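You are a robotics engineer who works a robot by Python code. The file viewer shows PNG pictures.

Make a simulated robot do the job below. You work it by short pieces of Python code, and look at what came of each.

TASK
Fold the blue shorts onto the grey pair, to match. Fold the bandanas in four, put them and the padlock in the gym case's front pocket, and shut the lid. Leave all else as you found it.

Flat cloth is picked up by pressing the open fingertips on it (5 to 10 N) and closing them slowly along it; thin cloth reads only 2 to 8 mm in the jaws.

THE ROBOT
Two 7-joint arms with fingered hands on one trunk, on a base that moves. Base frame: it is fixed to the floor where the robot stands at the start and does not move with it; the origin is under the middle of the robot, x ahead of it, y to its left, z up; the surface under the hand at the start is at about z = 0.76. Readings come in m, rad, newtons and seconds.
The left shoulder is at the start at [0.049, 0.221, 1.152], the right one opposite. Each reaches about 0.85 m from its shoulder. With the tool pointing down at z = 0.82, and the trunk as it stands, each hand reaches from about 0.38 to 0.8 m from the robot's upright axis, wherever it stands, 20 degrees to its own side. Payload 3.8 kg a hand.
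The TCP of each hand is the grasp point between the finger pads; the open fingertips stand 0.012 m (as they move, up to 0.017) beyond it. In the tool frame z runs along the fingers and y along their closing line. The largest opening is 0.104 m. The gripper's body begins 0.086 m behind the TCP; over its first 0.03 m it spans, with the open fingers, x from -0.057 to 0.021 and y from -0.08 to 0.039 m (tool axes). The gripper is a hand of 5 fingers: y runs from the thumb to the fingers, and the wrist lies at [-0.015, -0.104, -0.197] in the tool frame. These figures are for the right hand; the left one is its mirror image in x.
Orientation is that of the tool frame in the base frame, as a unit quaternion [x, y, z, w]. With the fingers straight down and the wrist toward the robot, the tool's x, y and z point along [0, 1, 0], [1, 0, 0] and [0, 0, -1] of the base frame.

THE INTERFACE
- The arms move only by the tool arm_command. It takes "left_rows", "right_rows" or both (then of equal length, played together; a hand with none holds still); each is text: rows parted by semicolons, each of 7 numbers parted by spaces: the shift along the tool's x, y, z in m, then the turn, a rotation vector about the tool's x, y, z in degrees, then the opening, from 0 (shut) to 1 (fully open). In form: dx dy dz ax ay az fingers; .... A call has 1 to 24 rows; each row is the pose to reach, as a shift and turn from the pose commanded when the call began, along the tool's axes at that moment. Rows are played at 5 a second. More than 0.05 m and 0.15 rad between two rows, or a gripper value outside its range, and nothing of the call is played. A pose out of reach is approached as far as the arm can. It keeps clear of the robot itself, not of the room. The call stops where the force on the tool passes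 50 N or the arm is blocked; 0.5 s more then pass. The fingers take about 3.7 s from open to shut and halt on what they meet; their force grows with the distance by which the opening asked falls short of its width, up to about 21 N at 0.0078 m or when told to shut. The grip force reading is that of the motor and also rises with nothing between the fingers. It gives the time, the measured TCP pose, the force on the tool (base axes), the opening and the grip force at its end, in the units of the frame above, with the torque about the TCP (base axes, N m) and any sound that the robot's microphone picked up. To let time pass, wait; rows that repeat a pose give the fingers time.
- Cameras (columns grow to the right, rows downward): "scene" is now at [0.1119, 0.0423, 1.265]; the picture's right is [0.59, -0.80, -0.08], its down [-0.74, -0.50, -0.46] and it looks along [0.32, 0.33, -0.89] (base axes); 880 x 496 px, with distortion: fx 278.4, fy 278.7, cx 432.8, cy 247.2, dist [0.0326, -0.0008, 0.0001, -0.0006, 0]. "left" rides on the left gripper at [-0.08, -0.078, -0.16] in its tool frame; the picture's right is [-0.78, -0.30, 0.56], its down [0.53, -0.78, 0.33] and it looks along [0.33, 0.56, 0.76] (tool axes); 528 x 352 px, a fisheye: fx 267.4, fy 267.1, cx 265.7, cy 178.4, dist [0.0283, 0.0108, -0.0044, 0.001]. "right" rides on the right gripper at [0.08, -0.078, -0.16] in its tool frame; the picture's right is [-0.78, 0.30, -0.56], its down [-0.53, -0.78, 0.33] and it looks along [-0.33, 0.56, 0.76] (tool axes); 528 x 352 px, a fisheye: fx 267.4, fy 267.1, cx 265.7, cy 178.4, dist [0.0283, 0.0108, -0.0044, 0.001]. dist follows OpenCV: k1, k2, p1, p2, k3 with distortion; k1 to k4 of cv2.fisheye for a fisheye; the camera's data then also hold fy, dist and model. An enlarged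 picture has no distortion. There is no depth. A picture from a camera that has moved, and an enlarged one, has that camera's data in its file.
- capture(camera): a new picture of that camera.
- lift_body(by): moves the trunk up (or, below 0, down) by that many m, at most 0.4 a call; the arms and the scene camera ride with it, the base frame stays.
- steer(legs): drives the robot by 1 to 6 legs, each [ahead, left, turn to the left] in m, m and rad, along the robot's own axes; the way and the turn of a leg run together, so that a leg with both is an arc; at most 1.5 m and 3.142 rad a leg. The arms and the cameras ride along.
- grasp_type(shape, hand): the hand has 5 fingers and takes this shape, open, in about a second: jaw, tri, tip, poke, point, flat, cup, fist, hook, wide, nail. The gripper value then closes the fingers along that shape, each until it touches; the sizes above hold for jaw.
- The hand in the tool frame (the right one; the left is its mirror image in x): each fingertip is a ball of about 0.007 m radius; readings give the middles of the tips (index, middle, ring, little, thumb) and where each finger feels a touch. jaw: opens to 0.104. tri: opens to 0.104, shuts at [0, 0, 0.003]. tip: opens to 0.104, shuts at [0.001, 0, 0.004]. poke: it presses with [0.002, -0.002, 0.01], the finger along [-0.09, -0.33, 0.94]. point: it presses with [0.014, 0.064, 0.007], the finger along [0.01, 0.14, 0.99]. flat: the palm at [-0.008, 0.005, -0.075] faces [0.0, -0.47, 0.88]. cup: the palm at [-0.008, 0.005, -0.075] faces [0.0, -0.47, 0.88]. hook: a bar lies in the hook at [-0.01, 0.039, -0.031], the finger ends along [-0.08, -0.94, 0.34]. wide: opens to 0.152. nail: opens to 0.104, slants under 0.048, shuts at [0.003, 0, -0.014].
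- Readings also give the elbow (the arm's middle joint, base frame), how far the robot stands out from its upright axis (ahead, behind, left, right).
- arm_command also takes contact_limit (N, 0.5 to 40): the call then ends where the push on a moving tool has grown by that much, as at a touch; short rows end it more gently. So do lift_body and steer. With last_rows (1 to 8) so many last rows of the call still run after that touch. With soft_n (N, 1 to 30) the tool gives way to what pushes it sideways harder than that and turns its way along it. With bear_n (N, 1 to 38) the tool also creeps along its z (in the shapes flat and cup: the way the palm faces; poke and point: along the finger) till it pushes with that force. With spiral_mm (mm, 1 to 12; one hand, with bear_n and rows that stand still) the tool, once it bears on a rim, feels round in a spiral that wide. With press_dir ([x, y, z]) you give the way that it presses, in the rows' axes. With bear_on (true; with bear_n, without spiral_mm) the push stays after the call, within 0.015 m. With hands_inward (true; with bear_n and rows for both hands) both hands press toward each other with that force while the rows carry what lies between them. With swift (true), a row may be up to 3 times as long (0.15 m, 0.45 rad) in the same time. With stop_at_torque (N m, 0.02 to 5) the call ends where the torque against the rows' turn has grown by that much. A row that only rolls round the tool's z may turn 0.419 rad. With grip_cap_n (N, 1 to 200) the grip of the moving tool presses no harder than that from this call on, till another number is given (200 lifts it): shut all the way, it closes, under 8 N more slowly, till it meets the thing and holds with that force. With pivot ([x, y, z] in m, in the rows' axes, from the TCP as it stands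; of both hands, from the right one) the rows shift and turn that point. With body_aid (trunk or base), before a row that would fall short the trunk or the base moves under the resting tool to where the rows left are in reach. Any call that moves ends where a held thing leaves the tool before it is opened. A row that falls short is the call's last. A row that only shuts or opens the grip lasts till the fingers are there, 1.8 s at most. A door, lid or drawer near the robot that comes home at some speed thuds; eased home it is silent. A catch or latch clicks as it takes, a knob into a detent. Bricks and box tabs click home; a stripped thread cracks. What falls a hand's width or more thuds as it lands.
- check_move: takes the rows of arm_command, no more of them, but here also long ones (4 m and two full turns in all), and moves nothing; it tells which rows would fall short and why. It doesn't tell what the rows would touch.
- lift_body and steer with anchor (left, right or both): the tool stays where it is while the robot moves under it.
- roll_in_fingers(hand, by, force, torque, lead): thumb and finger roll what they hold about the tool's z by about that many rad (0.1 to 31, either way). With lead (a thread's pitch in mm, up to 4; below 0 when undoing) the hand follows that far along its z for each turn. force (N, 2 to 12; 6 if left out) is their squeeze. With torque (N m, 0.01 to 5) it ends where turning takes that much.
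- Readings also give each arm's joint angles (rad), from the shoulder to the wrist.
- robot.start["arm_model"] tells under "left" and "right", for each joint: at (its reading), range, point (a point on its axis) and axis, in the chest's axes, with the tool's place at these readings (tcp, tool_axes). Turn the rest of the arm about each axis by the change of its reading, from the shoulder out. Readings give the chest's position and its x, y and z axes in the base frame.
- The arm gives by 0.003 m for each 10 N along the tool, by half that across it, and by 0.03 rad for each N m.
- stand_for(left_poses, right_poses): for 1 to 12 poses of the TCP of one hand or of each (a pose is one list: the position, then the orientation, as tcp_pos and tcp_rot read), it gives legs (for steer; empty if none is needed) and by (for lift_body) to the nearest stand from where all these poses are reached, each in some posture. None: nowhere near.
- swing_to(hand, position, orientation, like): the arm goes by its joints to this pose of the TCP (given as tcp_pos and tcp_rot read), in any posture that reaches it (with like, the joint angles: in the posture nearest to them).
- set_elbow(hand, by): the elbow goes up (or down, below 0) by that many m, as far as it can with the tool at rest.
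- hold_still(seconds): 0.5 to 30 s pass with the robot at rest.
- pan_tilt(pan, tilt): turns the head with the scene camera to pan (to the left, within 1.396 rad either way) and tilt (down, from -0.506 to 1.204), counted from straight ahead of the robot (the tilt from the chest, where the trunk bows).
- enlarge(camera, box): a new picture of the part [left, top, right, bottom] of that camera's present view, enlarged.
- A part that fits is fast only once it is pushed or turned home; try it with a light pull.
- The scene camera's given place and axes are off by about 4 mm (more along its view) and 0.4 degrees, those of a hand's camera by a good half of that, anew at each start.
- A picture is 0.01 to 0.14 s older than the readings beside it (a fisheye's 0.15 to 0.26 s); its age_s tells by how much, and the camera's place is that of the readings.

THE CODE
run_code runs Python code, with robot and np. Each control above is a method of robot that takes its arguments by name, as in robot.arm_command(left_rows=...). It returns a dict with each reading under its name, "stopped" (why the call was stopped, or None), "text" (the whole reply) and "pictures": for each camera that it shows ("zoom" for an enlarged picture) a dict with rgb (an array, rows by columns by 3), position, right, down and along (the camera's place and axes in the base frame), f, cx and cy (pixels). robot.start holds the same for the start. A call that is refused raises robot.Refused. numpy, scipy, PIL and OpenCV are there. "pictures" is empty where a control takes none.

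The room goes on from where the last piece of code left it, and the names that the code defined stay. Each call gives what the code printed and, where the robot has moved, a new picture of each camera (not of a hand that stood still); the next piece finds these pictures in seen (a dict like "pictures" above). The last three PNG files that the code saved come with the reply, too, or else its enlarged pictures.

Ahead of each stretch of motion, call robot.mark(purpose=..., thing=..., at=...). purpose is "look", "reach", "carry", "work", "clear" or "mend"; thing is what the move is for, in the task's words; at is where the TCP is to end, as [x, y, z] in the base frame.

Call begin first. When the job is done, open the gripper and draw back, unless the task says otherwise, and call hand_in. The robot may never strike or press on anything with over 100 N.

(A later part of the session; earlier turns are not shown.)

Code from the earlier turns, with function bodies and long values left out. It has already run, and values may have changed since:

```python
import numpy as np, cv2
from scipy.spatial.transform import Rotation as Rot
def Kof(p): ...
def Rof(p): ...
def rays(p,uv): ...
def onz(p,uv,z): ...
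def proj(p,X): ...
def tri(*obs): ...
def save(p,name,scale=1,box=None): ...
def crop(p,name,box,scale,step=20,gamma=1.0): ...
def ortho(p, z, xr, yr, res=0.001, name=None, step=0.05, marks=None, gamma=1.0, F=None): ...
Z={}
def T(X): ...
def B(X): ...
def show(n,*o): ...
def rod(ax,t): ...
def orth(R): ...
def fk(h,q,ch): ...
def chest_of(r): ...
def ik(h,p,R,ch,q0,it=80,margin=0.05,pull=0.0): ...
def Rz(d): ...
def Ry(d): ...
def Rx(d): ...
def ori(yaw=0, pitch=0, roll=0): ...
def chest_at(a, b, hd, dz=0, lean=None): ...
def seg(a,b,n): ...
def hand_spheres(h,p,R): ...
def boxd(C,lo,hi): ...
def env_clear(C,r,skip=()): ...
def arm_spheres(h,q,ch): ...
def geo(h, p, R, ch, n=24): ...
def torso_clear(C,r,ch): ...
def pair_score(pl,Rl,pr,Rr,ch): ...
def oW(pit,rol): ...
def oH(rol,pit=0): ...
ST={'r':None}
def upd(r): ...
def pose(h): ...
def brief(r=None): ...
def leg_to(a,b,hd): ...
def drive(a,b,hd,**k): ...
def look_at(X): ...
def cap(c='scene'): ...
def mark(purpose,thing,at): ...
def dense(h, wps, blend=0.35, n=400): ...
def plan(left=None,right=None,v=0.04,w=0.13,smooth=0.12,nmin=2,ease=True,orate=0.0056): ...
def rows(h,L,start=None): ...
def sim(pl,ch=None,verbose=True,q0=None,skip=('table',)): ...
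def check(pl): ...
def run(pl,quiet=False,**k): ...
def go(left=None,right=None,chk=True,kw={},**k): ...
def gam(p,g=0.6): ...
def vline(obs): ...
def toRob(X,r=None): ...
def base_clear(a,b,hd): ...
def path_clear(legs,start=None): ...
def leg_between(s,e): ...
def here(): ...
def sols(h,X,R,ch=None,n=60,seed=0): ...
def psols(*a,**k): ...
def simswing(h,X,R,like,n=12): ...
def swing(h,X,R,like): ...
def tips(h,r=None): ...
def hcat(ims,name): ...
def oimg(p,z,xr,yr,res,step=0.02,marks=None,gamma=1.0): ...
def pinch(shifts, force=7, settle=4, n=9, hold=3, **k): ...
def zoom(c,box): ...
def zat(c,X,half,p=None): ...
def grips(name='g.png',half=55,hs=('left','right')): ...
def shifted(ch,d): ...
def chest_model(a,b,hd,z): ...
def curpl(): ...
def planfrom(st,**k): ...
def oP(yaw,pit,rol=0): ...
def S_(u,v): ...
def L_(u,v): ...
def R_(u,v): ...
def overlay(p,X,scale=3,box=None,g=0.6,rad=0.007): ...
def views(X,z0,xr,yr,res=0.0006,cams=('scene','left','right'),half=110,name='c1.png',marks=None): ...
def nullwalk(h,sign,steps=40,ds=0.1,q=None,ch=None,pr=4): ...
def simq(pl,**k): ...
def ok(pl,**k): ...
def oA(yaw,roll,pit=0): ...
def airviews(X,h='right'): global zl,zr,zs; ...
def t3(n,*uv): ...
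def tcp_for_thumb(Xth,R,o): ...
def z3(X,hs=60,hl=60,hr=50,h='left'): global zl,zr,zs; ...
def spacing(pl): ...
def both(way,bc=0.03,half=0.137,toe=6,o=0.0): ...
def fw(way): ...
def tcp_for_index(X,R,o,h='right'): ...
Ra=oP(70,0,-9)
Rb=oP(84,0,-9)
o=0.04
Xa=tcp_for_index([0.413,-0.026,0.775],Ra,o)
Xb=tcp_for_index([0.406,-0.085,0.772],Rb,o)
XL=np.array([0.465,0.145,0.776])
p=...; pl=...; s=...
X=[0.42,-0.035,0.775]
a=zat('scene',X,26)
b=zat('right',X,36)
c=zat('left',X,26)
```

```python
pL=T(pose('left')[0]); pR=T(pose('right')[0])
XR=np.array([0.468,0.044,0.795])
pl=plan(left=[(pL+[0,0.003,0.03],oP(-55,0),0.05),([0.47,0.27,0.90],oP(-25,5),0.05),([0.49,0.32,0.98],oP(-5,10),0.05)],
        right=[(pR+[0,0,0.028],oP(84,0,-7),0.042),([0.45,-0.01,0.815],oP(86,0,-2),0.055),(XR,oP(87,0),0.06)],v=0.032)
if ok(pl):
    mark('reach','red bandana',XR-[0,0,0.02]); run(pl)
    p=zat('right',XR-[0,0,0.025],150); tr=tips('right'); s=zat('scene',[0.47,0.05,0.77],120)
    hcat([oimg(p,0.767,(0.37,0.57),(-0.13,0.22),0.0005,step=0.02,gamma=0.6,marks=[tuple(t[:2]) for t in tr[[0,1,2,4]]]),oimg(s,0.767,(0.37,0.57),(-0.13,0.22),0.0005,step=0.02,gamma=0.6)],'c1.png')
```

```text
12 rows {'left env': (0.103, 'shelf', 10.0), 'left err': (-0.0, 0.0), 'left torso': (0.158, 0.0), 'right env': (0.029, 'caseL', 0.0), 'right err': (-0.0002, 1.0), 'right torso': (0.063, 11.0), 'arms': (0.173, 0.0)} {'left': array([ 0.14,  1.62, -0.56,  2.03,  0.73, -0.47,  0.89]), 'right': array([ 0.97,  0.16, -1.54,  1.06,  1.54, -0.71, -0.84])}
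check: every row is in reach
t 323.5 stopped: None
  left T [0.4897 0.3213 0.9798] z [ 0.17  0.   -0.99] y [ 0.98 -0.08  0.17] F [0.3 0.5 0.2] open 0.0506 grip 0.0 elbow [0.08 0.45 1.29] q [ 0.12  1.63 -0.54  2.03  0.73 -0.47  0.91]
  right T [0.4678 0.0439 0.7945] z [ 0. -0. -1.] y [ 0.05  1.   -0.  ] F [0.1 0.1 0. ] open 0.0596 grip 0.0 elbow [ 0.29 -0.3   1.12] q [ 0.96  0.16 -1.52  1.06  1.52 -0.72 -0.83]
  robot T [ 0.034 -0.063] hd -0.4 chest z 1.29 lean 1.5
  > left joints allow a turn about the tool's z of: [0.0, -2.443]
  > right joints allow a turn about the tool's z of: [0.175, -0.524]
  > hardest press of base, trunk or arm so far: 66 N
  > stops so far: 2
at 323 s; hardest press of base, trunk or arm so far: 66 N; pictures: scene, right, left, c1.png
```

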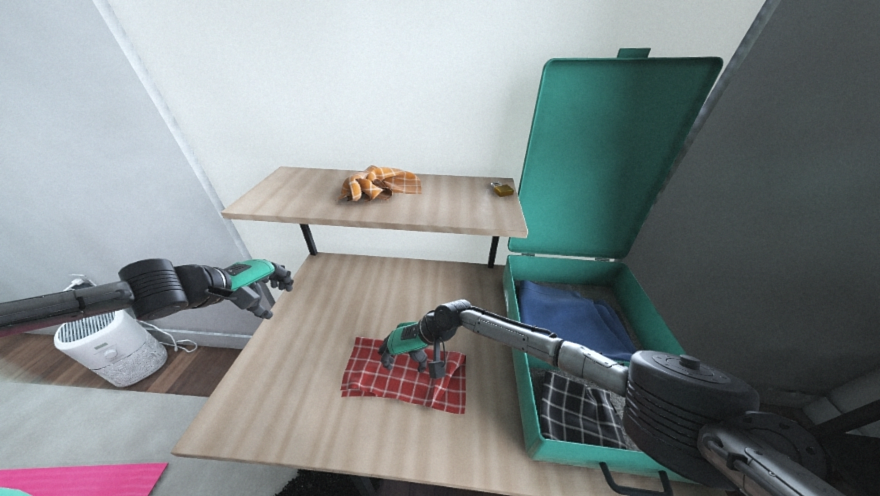

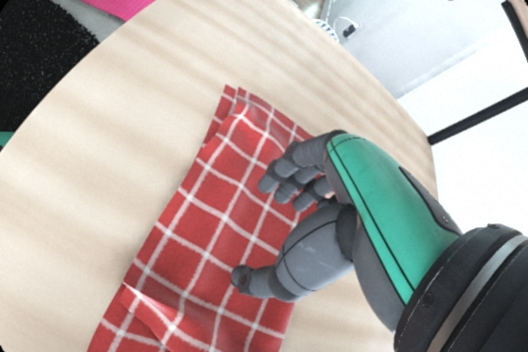

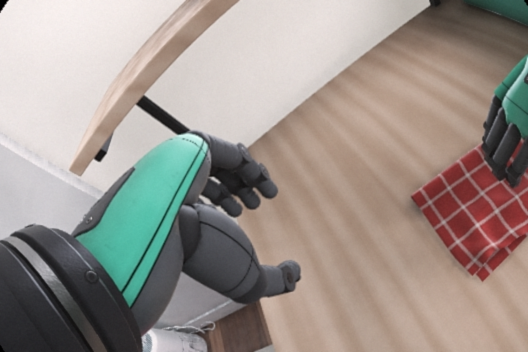

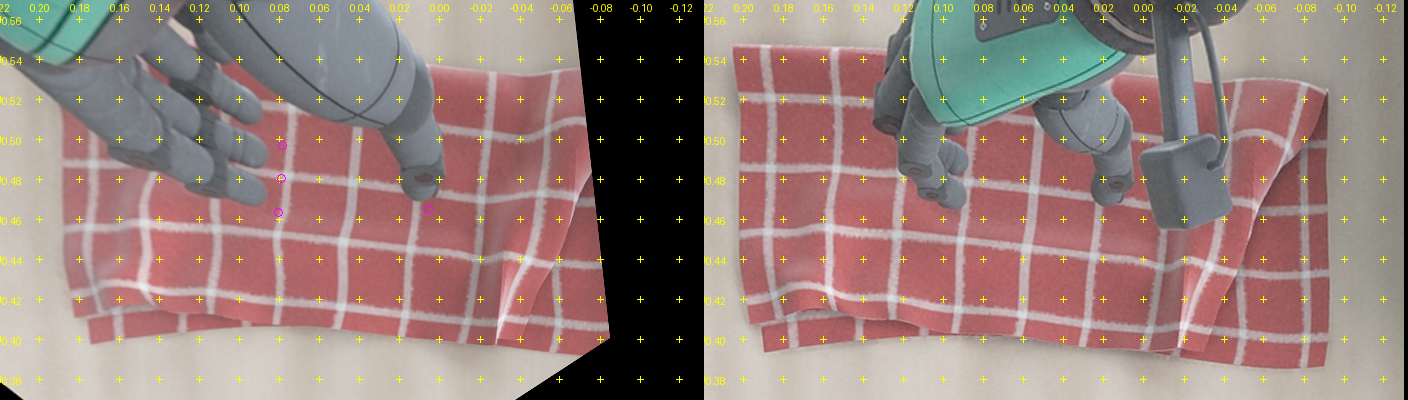

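```python
pl=plan(right=[([0.468,0.045,0.774],oP(87,0),0.06)],v=0.012)
mark('reach','red bandana',[0.468,0.045,0.772]); run(pl,quiet=True)
pinch({'right':[0,0,0]},force=7,settle=4,n=11,hold=2)
pR=T(pose('right')[0])
pl=plan(right=[(pR+[0,0,0.03],oP(87,0),0.0),([0.46,0.03,0.92],oP(88,0),0.0),([0.44,-0.03,1.03],oP(90,0),0.0)],v=0.03)
if ST['r']['right_opening']>0.003 if 'right_opening' in ST['r'] else True:
  if ok(pl):
    mark('carry','red bandana',[0.44,-0.03,1.03]); run(pl)
    z3(np.array([0.44,-0.03,0.95]),90,90,130,h='right')
```

```text
t 330.2 stopped: None
  left T [0.4887 0.3204 0.98  ] z [ 0.17  0.   -0.99] y [ 0.98 -0.08  0.17] F [ 0.4  0.4 -0.2] open 0.0506 grip 0.0 elbow [0.08 0.45 1.29] q [ 0.12  1.63 -0.54  2.03  0.73 -0.47  0.91]
  right T [0.4681 0.0456 0.7706] z [ 0.  0. -1.] y [0.05 1.   0.  ] F [-0.4 -0.3  7.1] open 0.0122 grip 21.0 elbow [ 0.28 -0.28  1.11] q [ 0.91  0.11 -1.5   0.95  1.55 -0.7  -0.93]
  robot T [ 0.034 -0.063] hd -0.4 chest z 1.2901 lean 1.4
  > right joints allow a turn about the tool's z of: [0.175, -0.349]
  > hardest press of base, trunk or arm so far: 66 N
  > stops so far: 2
12 rows {'right env': (0.093, 'shelf', 4.0), 'right err': (-0.0, 0.0), 'right torso': (0.054, 0.0), 'arms': (0.196, 6.0)} {'right': array([ 1.28,  0.6 , -1.38,  1.78,  1.61, -1.05, -0.49])}
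check: every row is in reach
t 333.2 stopped: None
  left T [0.4893 0.3206 0.9797] z [ 0.17  0.   -0.99] y [ 0.98 -0.08  0.17] F [0.4 0.3 0.2] open 0.0506 grip 0.1 elbow [0.08 0.45 1.29] q [ 0.12  1.63 -0.54  2.03  0.72 -0.47  0.91]
  right T [ 0.4404 -0.0289  1.0273] z [-0.01 -0.01 -1.  ] y [ 0.01  1.   -0.01] F [-0.2  0.  -0.2] open 0.008 grip 21.0 elbow [ 0.3  -0.42  1.21] q [ 1.26  0.59 -1.37  1.78  1.59 -1.06 -0.48]
  robot T [ 0.034 -0.063] hd -0.4 chest z 1.2909 lean 1.5
  > right joints allow a turn about the tool's z of: [3.142, -2.618]
  > hardest press of base, trunk or arm so far: 66 N
  > stops so far: 2
Traceback (most recent call last):
  File "code141", line 9, in <module>
    z3(np.array([0.44,-0.03,0.95]),90,90,130,h='right')
    ~~^^^^^^^^^^^^^^^^^^^^^^^^^^^^^^^^^^^^^^^^^^^^^^^^^
  File "code114", line 6, in z3
    zs=zat('scene',X,hs); zl=zat('left',X,hl); zr=zat('right',X,hr)
                             ~~~^^^^^^^^^^^^^
  File "code31", line 5, in zat
    return zoom(c,[max(0,u-half),max(0,v-hv),min(W,u+half),min(H,v+hv)])
  File "code31", line 2, in zoom
    def zoom(c,box): return robot.enlarge(camera=c,box=[int(v) for v in box])['pictures']['zoom']
                            ~~~~~~~~~~~~~^^^^^^^^^^^^^^^^^^^^^^^^^^^^^^^^^^^^
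Refused: the box must be [left, top, right, bottom]
at 334 s; hardest press of base, trunk or arm so far: 66 N; pictures: scene, right, 633_zoom.png
```

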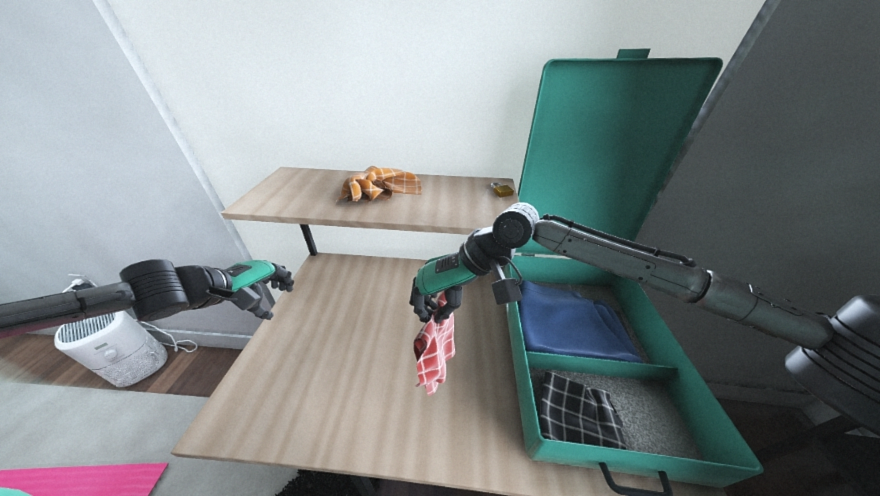

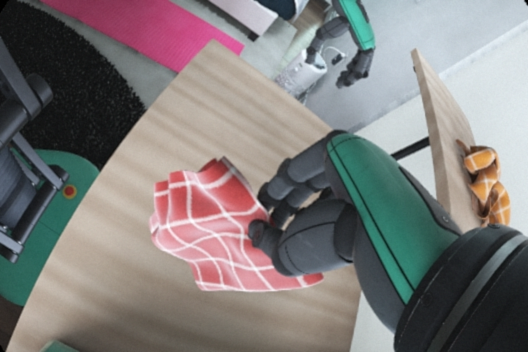

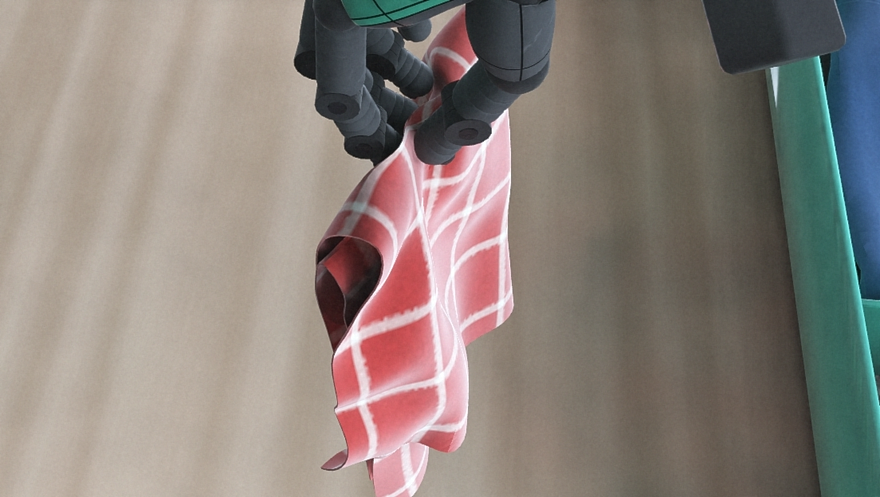

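```python
X=np.array([0.42,-0.03,0.93])
a=zat('scene',X,95); b=zat('right',X,85); c=zat('scene',[0.385,-0.03,0.92],45)
hcat([gam(a,0.7)[:,200:680],gam(b,0.7),gam(c,0.7)[:,150:730]],'c1.png')
s=zat('scene',[0.42,-0.39,0.80],110)
hcat([oimg(s,0.78,(0.30,0.54),(-0.58,-0.20),0.0006,step=0.05,gamma=0.6)],'c2.png')
```

```text
at 335 s; hardest press of base, trunk or arm so far: 66 N; pictures: c1.png, c2.png
```

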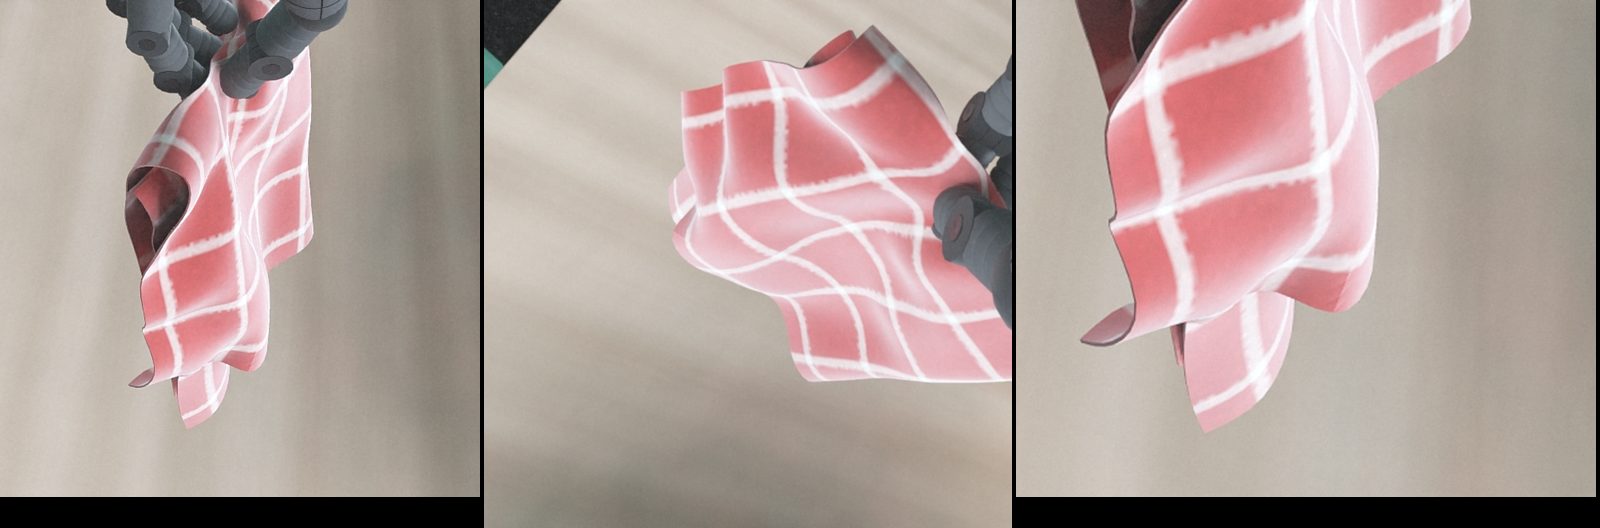

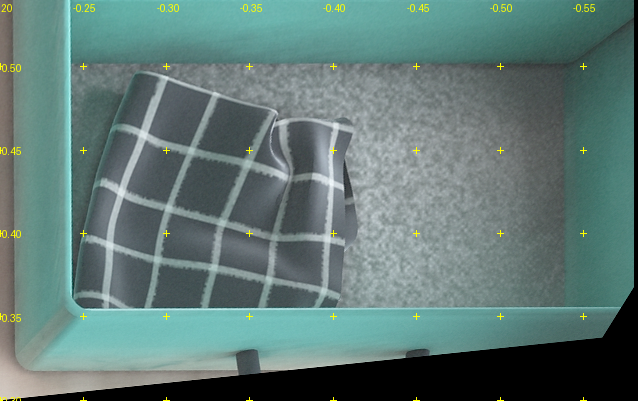

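```python
s=zat('scene',[0.77,0.16,1.11],55); Z['or_s3']=s
crop(s,'c1.png',(60,60,820,440),1.8,step=50,gamma=0.9)
hcat([gam(Z['or_l1'],0.9),gam(Z['or_l2'],0.9)],'c2.png')
for k in ('or_l1','or_l2'): print(T(Z[k]['position']).round(3))
hcat([oimg(s,1.095,(0.66,0.90),(0.02,0.32),0.0004,step=0.02,gamma=0.9)],'c3.png')
```

```text
[0.407 0.101 1.308]
[0.559 0.335 1.355]
at 335 s; hardest press of base, trunk or arm so far: 66 N; pictures: c1.png, c2.png, c3.png
```

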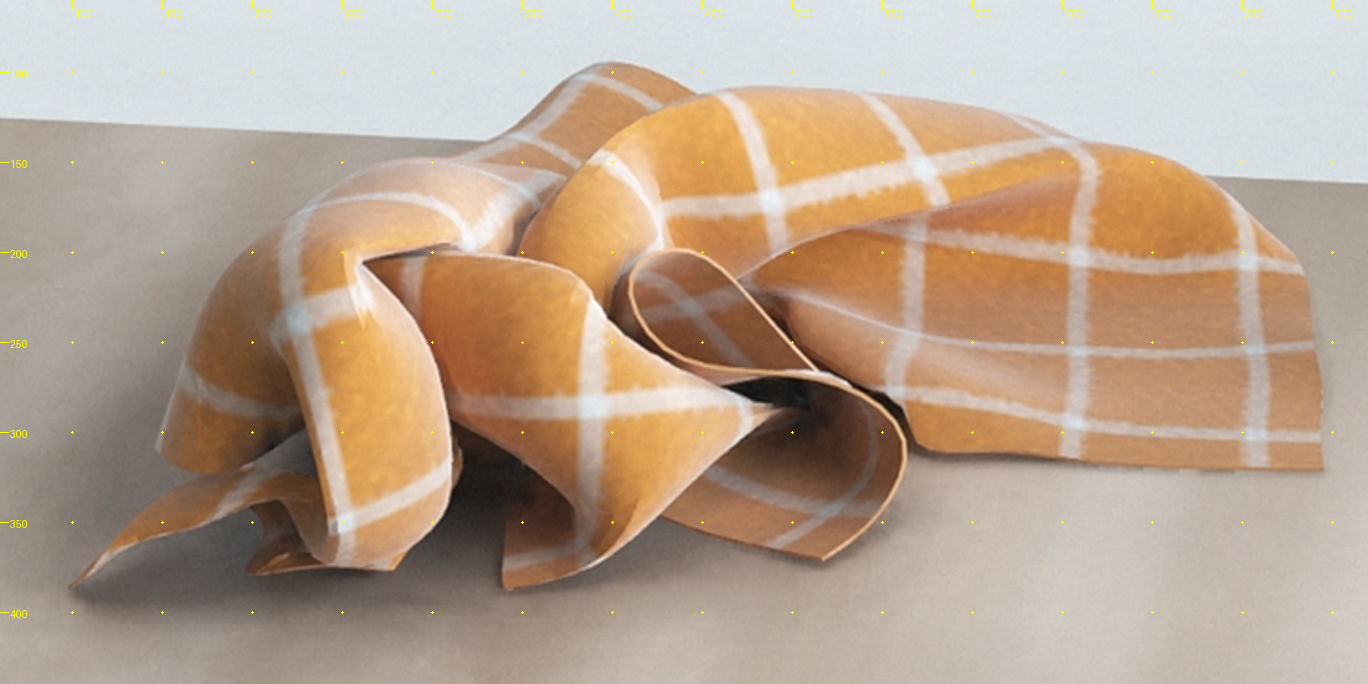

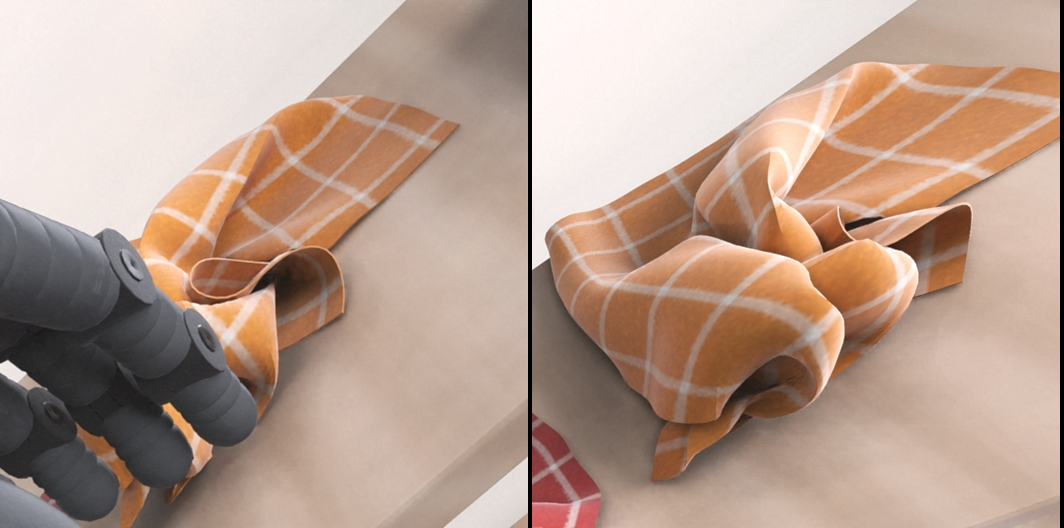

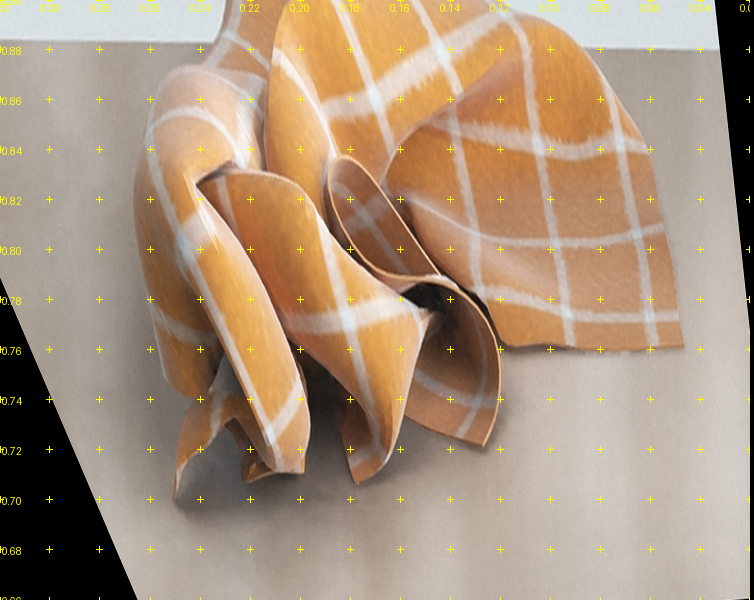

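```python
s=Z['or_s3']; l2=Z['or_l2']; l1=Z['or_l1']
crop(l2,'c1.png',(60,330,340,510),4,step=20,gamma=0.8); crop(s,'c2.png',(80,260,330,410),4.5,step=20,gamma=0.8)
X,e=tri((s,(98,387)),(l2,(122,480))); print('C',T(X),e)
X,e=tri((s,(517,371)),(l2,(433,283)),(l1,(345,313))); print('B',T(X),e)
X,e=tri((s,(795,320)),(l1,(460,124))); print('A',T(X),e)
```

```text
C [0.6972 0.2515 1.0946] [0.0019, 0.0019]
B [0.7178 0.1299 1.0961] [0.0041, 0.0017, 0.0038]
A [0.793  0.0514 1.0775] [0.0008, 0.0008]
at 335 s; hardest press of base, trunk or arm so far: 66 N; pictures: c1.png, c2.png
```

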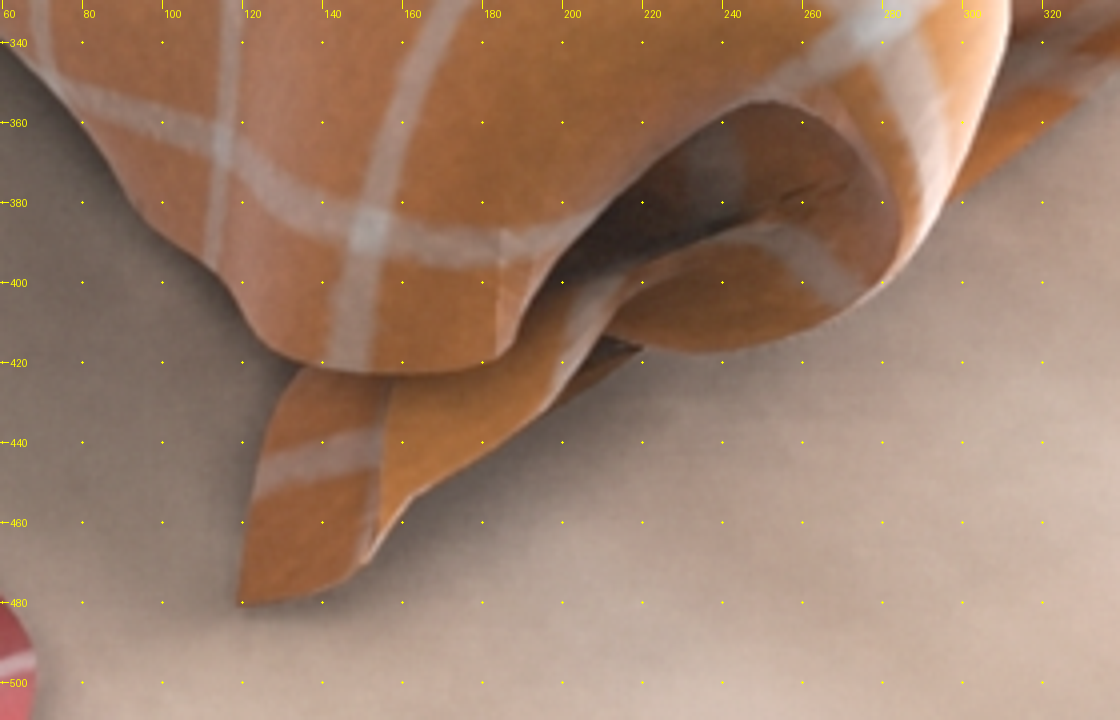

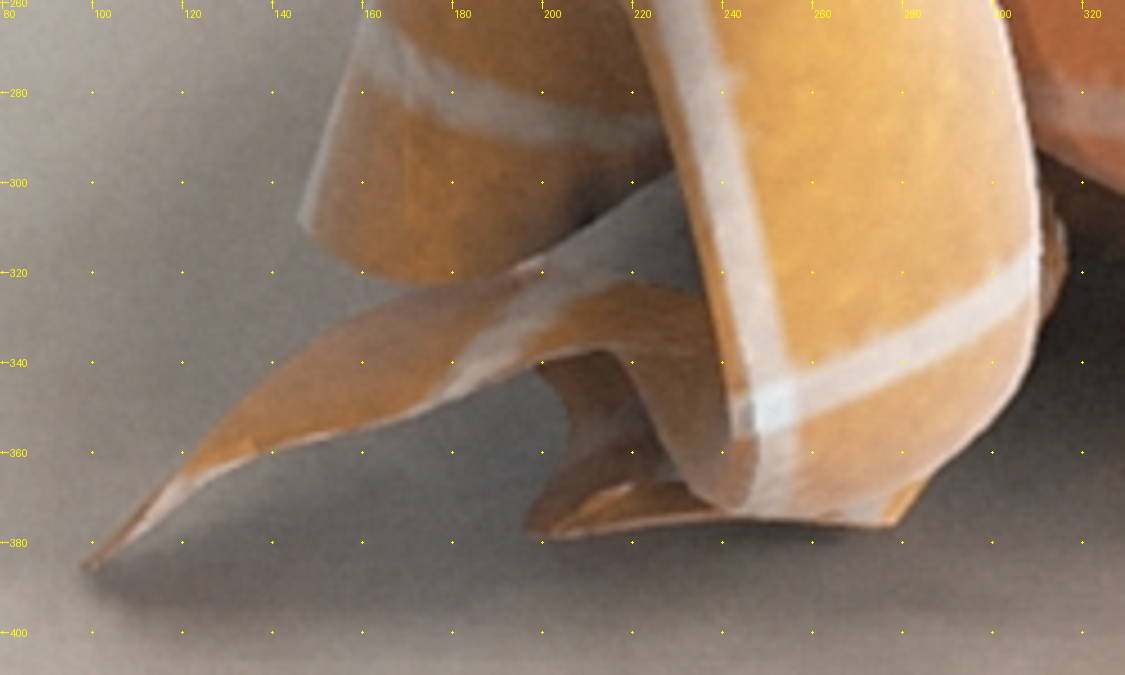

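```python
for n,a,b in [('tip',(98,387),(119,480)),('near1',(118,367),(152,470)),('near2',(178,347),(197,431)),('top',(213,337),(209,413)),('x12',(200,322),(205,403)),('lobe',(147,310),(128,415)),('lobe2',(178,322),(184,420)),('near3',(250,372),(272,405))]:
    X,e=tri((s,a),(l2,b)); print(n,T(X).round(4),e)
for n,b in [('far1',(123,451)),('far2',(135,422)),('x11',(154,441))]:
    print(n,[T(onz(l2,b,z)).round(4).tolist() for z in (1.095,1.103)])
hcat([oimg(l2,1.10,(0.66,0.78),(0.17,0.29),0.00025,step=0.02,gamma=0.8)],'c1.png')
```

```text
tip [0.6983 0.2521 1.0938] [0.002, 0.002]
near1 [0.6916 0.242  1.1038] [0.0033, 0.0033]
near2 [0.696  0.2232 1.1097] [0.0025, 0.0025]
top [0.7022 0.215  1.1095] [0.0031, 0.0031]
x12 [0.7032 0.2173 1.1152] [0.0017, 0.0017]
lobe [0.7178 0.2394 1.1111] [0.0008, 0.0008]
lobe2 [0.7022 0.225  1.114 ] [0.0032, 0.0032]
near3 [0.6917 0.1991 1.1067] [0.0007, 0.0007]
far1 [[0.7098, 0.2451, 1.095], [0.7051, 0.2479, 1.103]]
far2 [[0.7218, 0.2335, 1.095], [0.7168, 0.2367, 1.103]]
x11 [[0.7071, 0.2332, 1.095], [0.7026, 0.2363, 1.103]]
at 335 s; hardest press of base, trunk or arm so far: 66 N; pictures: c1.png
```

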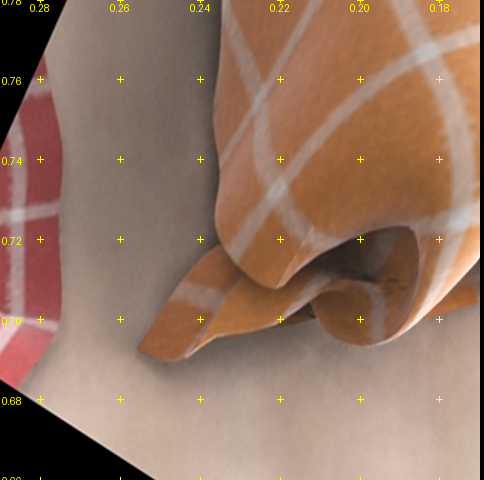

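```python
Rw=[([0.425,-0.16,1.058],oP(90,0),0.0),([0.413,-0.36,1.052],oP(90,0,-4),0.0),([0.413,-0.445,0.985],oP(90,0,-8),0.0)]
for yaw in (30,45,60):
    Lw=[([0.53,0.30,1.07],oP(5,18),0.045),([0.59,0.27,1.16],oP(yaw*0.5,12),0.04),([0.70,0.243,1.14],oP(yaw,0),0.035)]
    sim(plan(left=Lw,right=Rw,v=0.03))
Rw2=[([0.413,-0.465,0.918],oP(90,0,-10),0.0),([0.413,-0.41,0.86],oP(90,0,-6),0.0),([0.413,-0.345,0.826],oP(90,0,0),0.0),([0.415,-0.288,0.808],oP(90,0,5),0.0),([0.415,-0.288,0.808],oP(90,0,5),0.028)]
sim(plan(right=Rw+Rw2,v=0.03))
```

```text
18 rows {'left env': (0.053, 'shelf', 17.0), 'left err': (-0.0001, 1.0), 'left torso': (0.124, 17.0), 'right env': (0.123, 'shelf', 0.0), 'right err': (-0.0, 0.0), 'right torso': (0.131, 0.0), 'arms': (0.214, 0.0)} {'left': array([ 1.24,  0.51, -0.72,  1.13,  0.48, -1.55,  0.78]), 'right': array([ 1.07,  1.44, -1.27,  1.68,  2.  , -1.28, -1.47])}
18 rows {'left env': (0.053, 'shelf', 17.0), 'left err': (-0.0002, 17.0), 'left torso': (0.115, 17.0), 'right env': (0.123, 'shelf', 0.0), 'right err': (-0.0, 0.0), 'right torso': (0.131, 0.0), 'arms': (0.214, 0.0)} {'left': array([ 1.28,  0.43, -0.74,  1.04,  0.35, -1.65,  1.  ]), 'right': array([ 1.07,  1.44, -1.27,  1.68,  2.  , -1.28, -1.47])}
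18 rows {'left env': (0.053, 'shelf', 16.0), 'left err': (-0.0002, 1.0), 'left torso': (0.104, 17.0), 'right env': (0.123, 'shelf', 0.0), 'right err': (-0.0, 0.0), 'right torso': (0.131, 0.0), 'arms': (0.215, 0.0)} {'left': array([ 1.34,  0.33, -0.76,  0.88,  0.24, -1.74,  1.2 ]), 'right': array([ 1.07,  1.44, -1.27,  1.68,  2.  , -1.28, -1.47])}
32 rows {'right env': (0.029, 'caseL', 26.0), 'right err': (-0.0, 0.0), 'right torso': (0.131, 0.0), 'arms': (0.216, 0.0)} {'right': array([ 0.8 ,  1.04, -1.39,  1.48,  2.09, -0.86, -1.61])}
at 335 s; hardest press of base, trunk or arm so far: 66 N; pictures: none, as the robot has not moved
```

```python
Lw=[([0.53,0.30,1.07],oP(5,18),0.045),([0.59,0.27,1.16],oP(22,12),0.04),([0.70,0.243,1.14],oP(48,0),0.035)]
pl=plan(left=Lw,right=Rw,v=0.028)
if ok(pl):
    mark('carry','red bandana',[0.413,-0.445,0.985]); run(pl)
    s=zat('scene',[0.42,-0.42,0.88],130); r=cap('right')
    hcat([gam(s,0.6)],'c1.png')
    p=zat('left',[0.70,0.24,1.10],60); Z['or_l3']=p; crop(p,'c2.png',(0,0,528,528),1.8,step=50,gamma=0.8)
```

```text
19 rows {'left env': (0.053, 'shelf', 17.0), 'left err': (-0.0002, 18.0), 'left torso': (0.113, 18.0), 'right env': (0.123, 'shelf', 0.0), 'right err': (-0.0, 0.0), 'right torso': (0.131, 0.0), 'arms': (0.214, 0.0)} {'left': array([ 1.29,  0.41, -0.75,  1.02,  0.33, -1.67,  1.04]), 'right': array([ 1.07,  1.44, -1.27,  1.68,  2.  , -1.28, -1.47])}
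check: every row is in reach
t 339.0 stopped: None
  left T [0.6995 0.2417 1.1407] z [ 0.    0.01 -1.  ] y [0.67 0.74 0.01] F [0.1 0.4 0.3] open 0.0357 grip 0.1 elbow [0.32 0.26 1.23] q [ 1.28  0.41 -0.74  1.03  0.31 -1.67  1.03]
  right T [ 0.4148 -0.4452  0.985 ] z [ 0.   -0.14 -0.99] y [-0.    0.99 -0.14] F [-0.2  0.   0.1] open 0.0078 grip 21.2 elbow [ 0.11 -0.57  1.26] q [ 1.03  1.44 -1.22  1.67  1.99 -1.28 -1.47]
  robot T [ 0.034 -0.063] hd -0.4 chest z 1.2917 lean 1.4
  > left joints allow a turn about the tool's z of: [1.745, -0.524]
  > right joints allow a turn about the tool's z of: [3.665, -2.094]
  > hardest press of base, trunk or arm so far: 66 N
  > stops so far: 2
at 339 s; hardest press of base, trunk or arm so far: 66 N; pictures: scene, right, left, c1.png, c2.png
```

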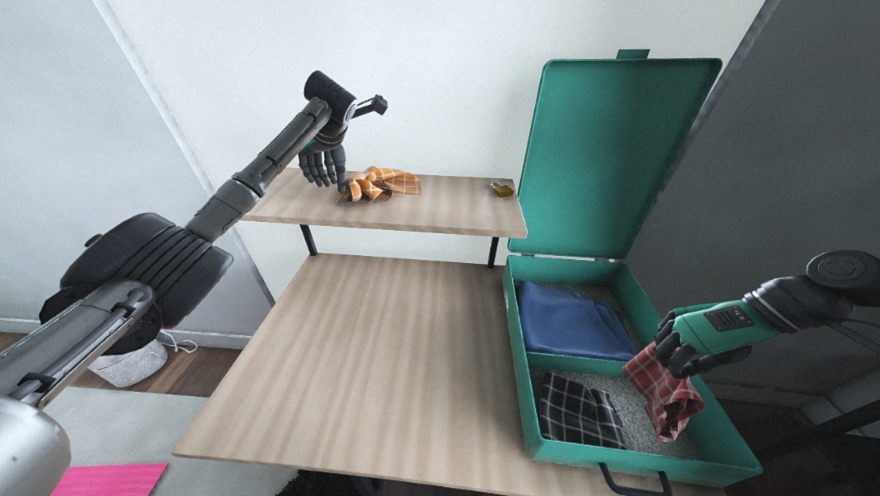

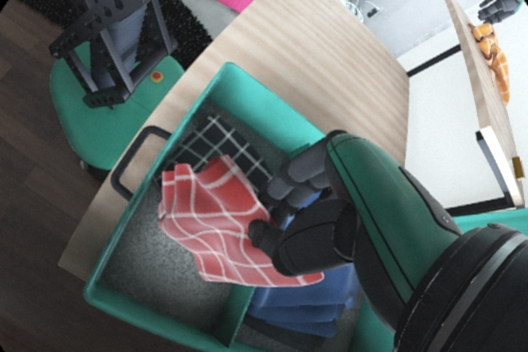

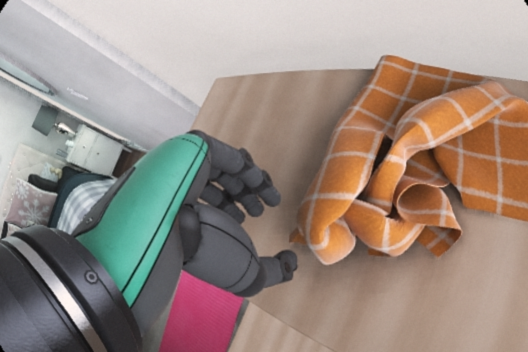

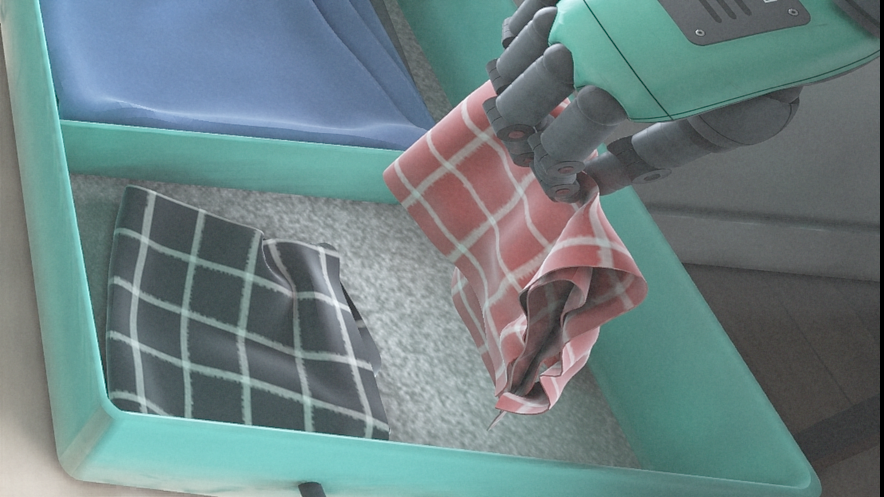

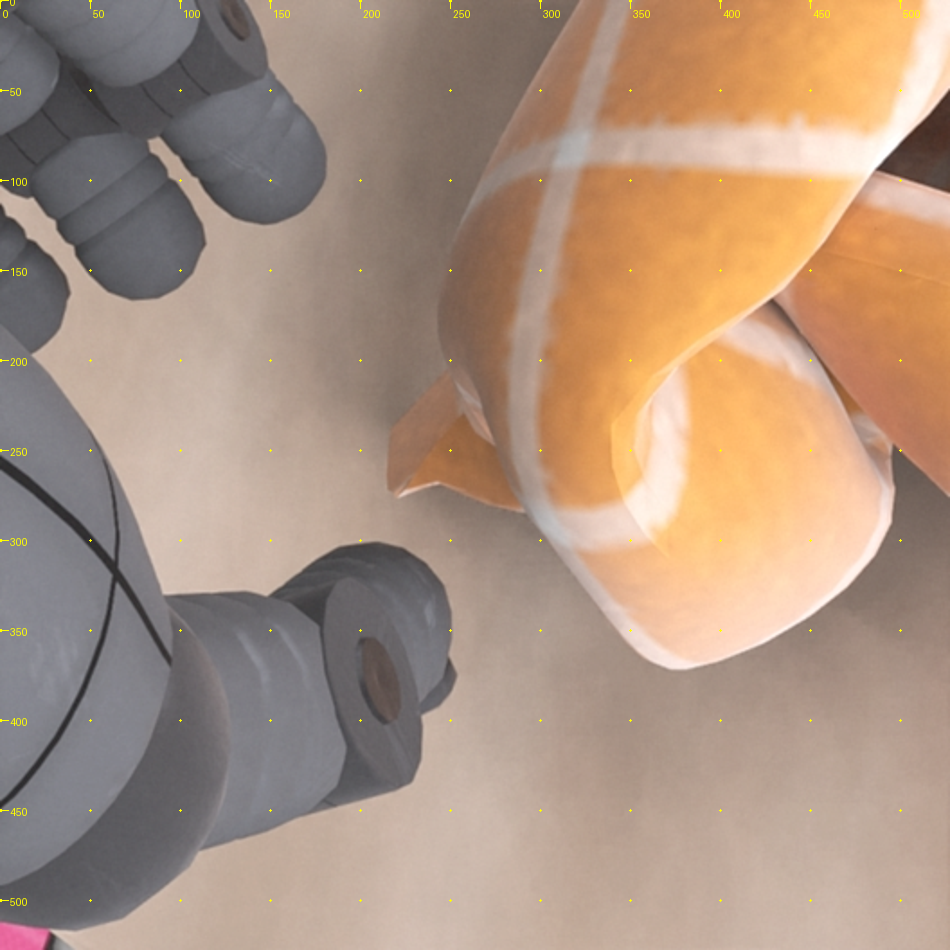

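```python
Rw2=[([0.413,-0.46,0.92],oP(90,0,-10),0.0),([0.414,-0.41,0.865],oP(90,0,-6),0.0),([0.416,-0.345,0.83],oP(90,0,0),0.0),([0.418,-0.292,0.808],oP(90,0,5),0.0)]
pl=plan(right=Rw2,v=0.022)
if ok(pl):
    mark('carry','red bandana',[0.418,-0.292,0.808]); run(pl)
    s=zat('scene',[0.42,-0.36,0.82],110); r=zat('right',[0.42,-0.36,0.80],160)
    hcat([gam(s,0.6),gam(r,0.6)],'c1.png')
```

```text
15 rows {'right env': (0.031, 'div', 13.0), 'right err': (-0.0001, 13.0), 'right torso': (0.175, 13.0), 'arms': (0.326, 0.0)} {'right': array([ 0.77,  1.03, -1.34,  1.46,  2.07, -0.88, -1.62])}
check: every row is in reach
t 342.7 stopped: None
  left T [0.6995 0.2419 1.1403] z [ 0.    0.01 -1.  ] y [0.67 0.74 0.01] F [ 0.   0.  -0.1] open 0.0357 grip 0.1 elbow [0.32 0.26 1.23] q [ 1.28  0.41 -0.74  1.03  0.31 -1.67  1.03]
  right T [ 0.4174 -0.2918  0.8075] z [-0.    0.09 -1.  ] y [-0.01  1.    0.09] F [-0.2 -0.5 -0.2] open 0.0078 grip 20.4 elbow [ 0.17 -0.52  1.17] q [ 0.81  1.04 -1.39  1.46  2.1  -0.87 -1.63]
  robot T [ 0.034 -0.063] hd -0.4 chest z 1.2917 lean 1.4
  > right joints allow a turn about the tool's z of: [0.698, -2.094]
  > hardest press of base, trunk or arm so far: 66 N
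  > stops so far: 2
at 343 s; hardest press of base, trunk or arm so far: 66 N; pictures: scene, right, c1.png
```

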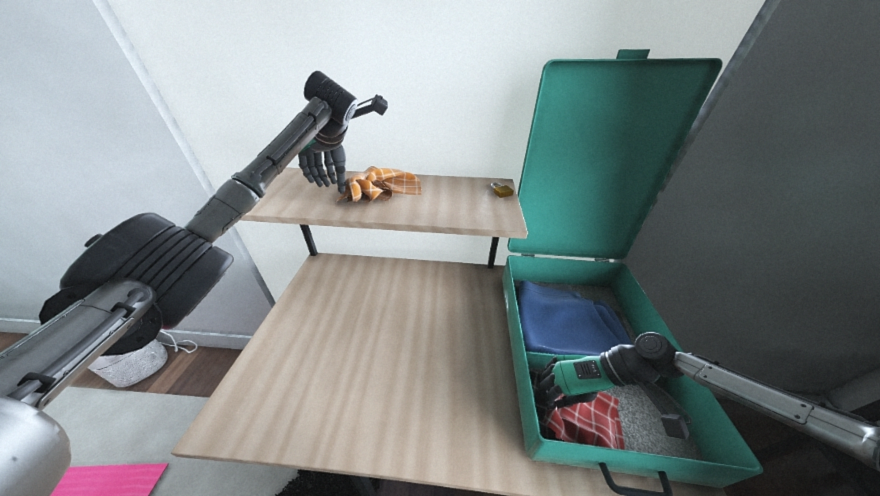

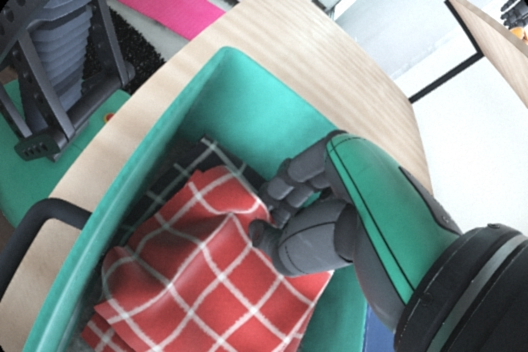

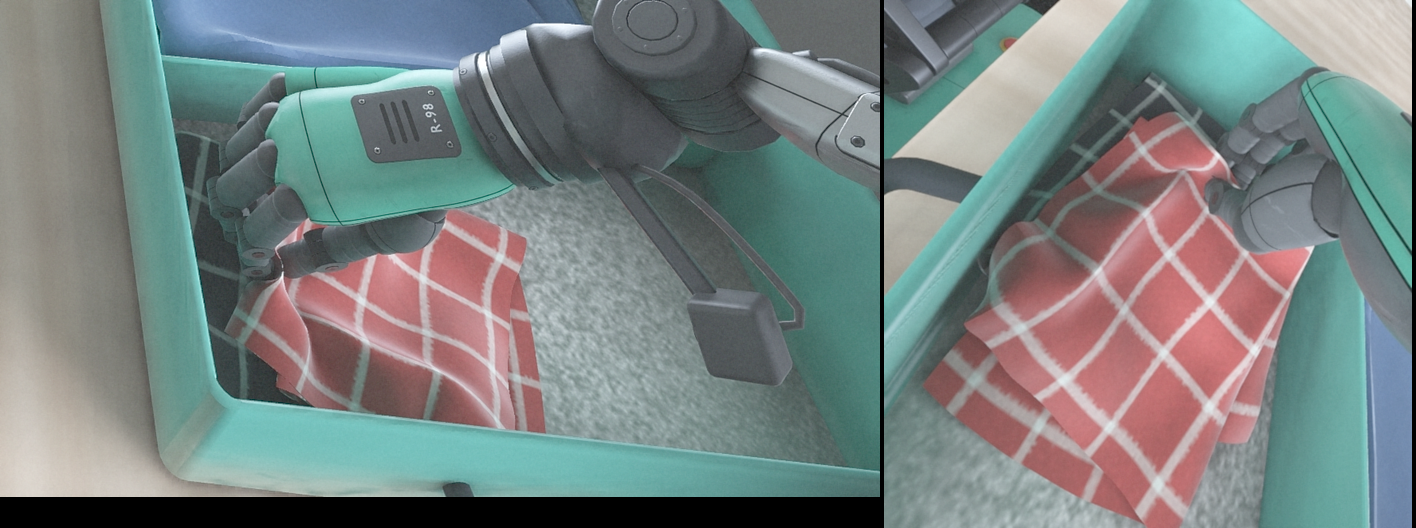

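```python
pl=plan(right=[([0.418,-0.283,0.802],oP(90,0,6),0.0),([0.418,-0.292,0.803],oP(90,0,6),0.028),([0.418,-0.298,0.84],oP(90,0,4),0.032),([0.42,-0.31,0.93],oP(75,0,0),0.032),([0.44,-0.27,1.02],oA(20,25),0.032)],v=0.028)
if ok(pl):
    mark('clear','red bandana',[0.44,-0.27,1.02]); run(pl)
    s=zat('scene',[0.42,-0.36,0.80],110); r=cap('right')
    hcat([gam(s,0.6),oimg(s,0.785,(0.30,0.54),(-0.58,-0.20),0.0006,step=0.05,gamma=0.6)],'c1.png')
```

```text
21 rows {'right env': (0.026, 'caseL', 2.0), 'right err': (-0.0002, 6.0), 'right torso': (0.173, 2.0), 'arms': (0.326, 0.0)} {'right': array([ 1.1 ,  1.46, -1.36,  2.11,  1.63, -0.62,  0.31])}
check: every row is in reach
t 347.4 stopped: None
  left T [0.6996 0.2419 1.1404] z [ 0.    0.01 -1.  ] y [0.67 0.74 0.01] F [ 0.   0.2 -0.2] open 0.0357 grip 0.0 elbow [0.32 0.26 1.23] q [ 1.28  0.41 -0.74  1.03  0.31 -1.67  1.03]
  right T [ 0.4404 -0.2711  1.0204] z [-0.14  0.39 -0.91] y [ 0.94  0.34 -0.  ] F [-0.6  0.1 -1.4] open 0.0288 grip 0.1 elbow [ 0.1  -0.57  1.27] q [ 1.02  1.47 -1.27  2.11  1.61 -0.63  0.32]
  robot T [ 0.034 -0.063] hd -0.4 chest z 1.2917 lean 1.4
  > right joints allow a turn about the tool's z of: [2.618, -3.142]
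  > hardest press of base, trunk or arm so far: 66 N
  > stops so far: 2
at 347 s; hardest press of base, trunk or arm so far: 66 N; pictures: scene, right, c1.png
```

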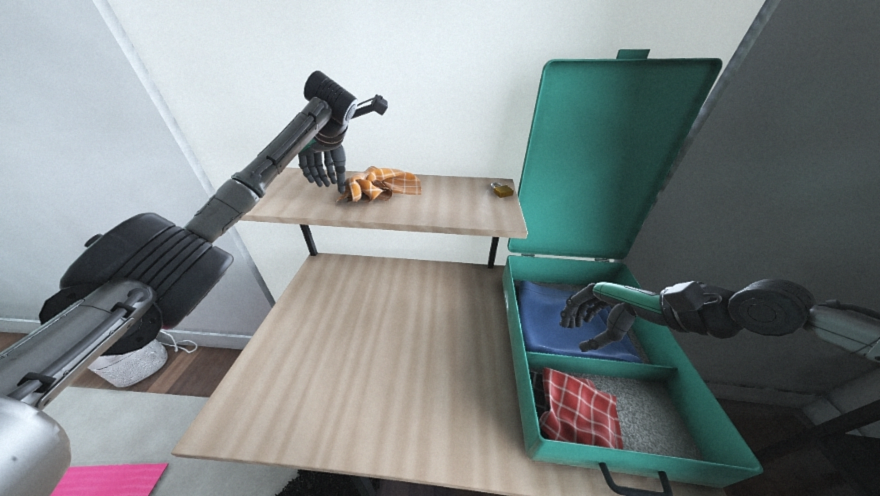

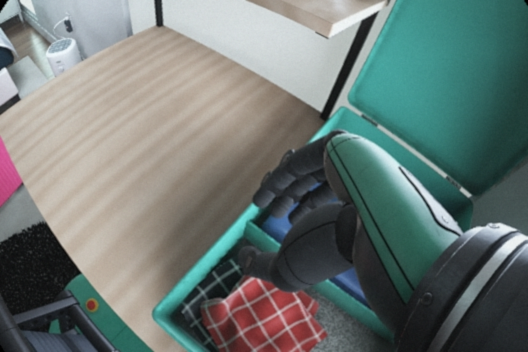

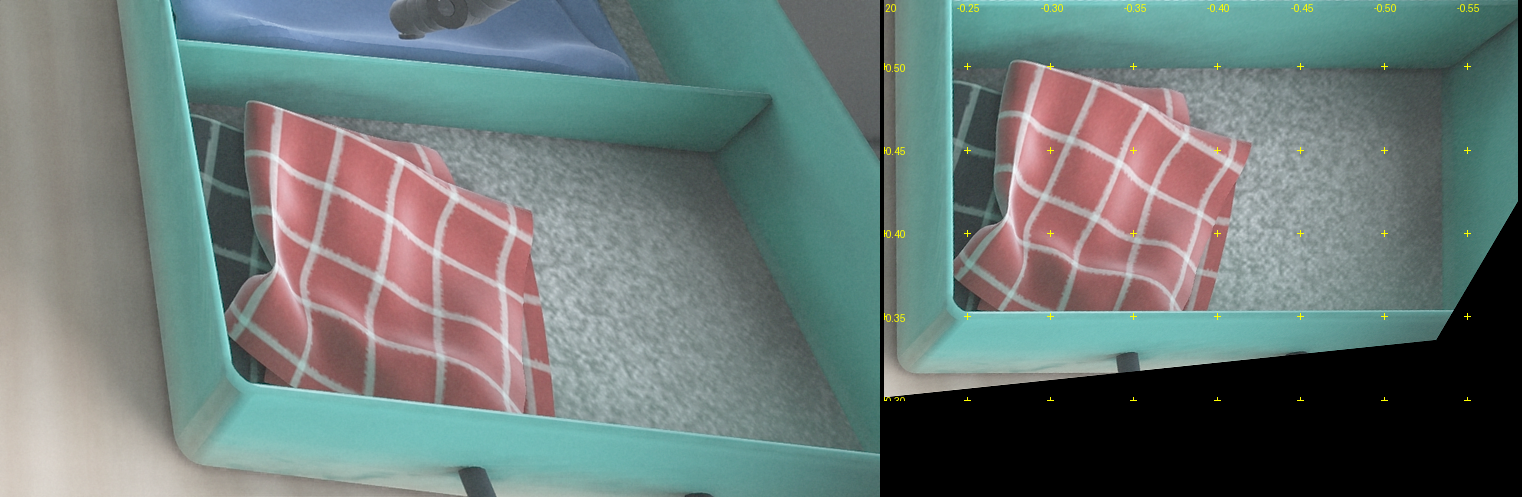

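```python
a=zat('right',[0.42,-0.33,0.785],85); b=zat('scene',[0.46,-0.36,0.78],45)
crop(a,'c1.png',(0,0,a['rgb'].shape[1],a['rgb'].shape[0]),1.8,step=50,gamma=0.55); crop(b,'c2.png',(0,0,880,497),1.5,step=50,gamma=0.55)
print(T(a['position']))
```

```text
[ 0.3651 -0.2921  1.2001]
at 347 s; hardest press of base, trunk or arm so far: 66 N; pictures: c1.png, c2.png
```

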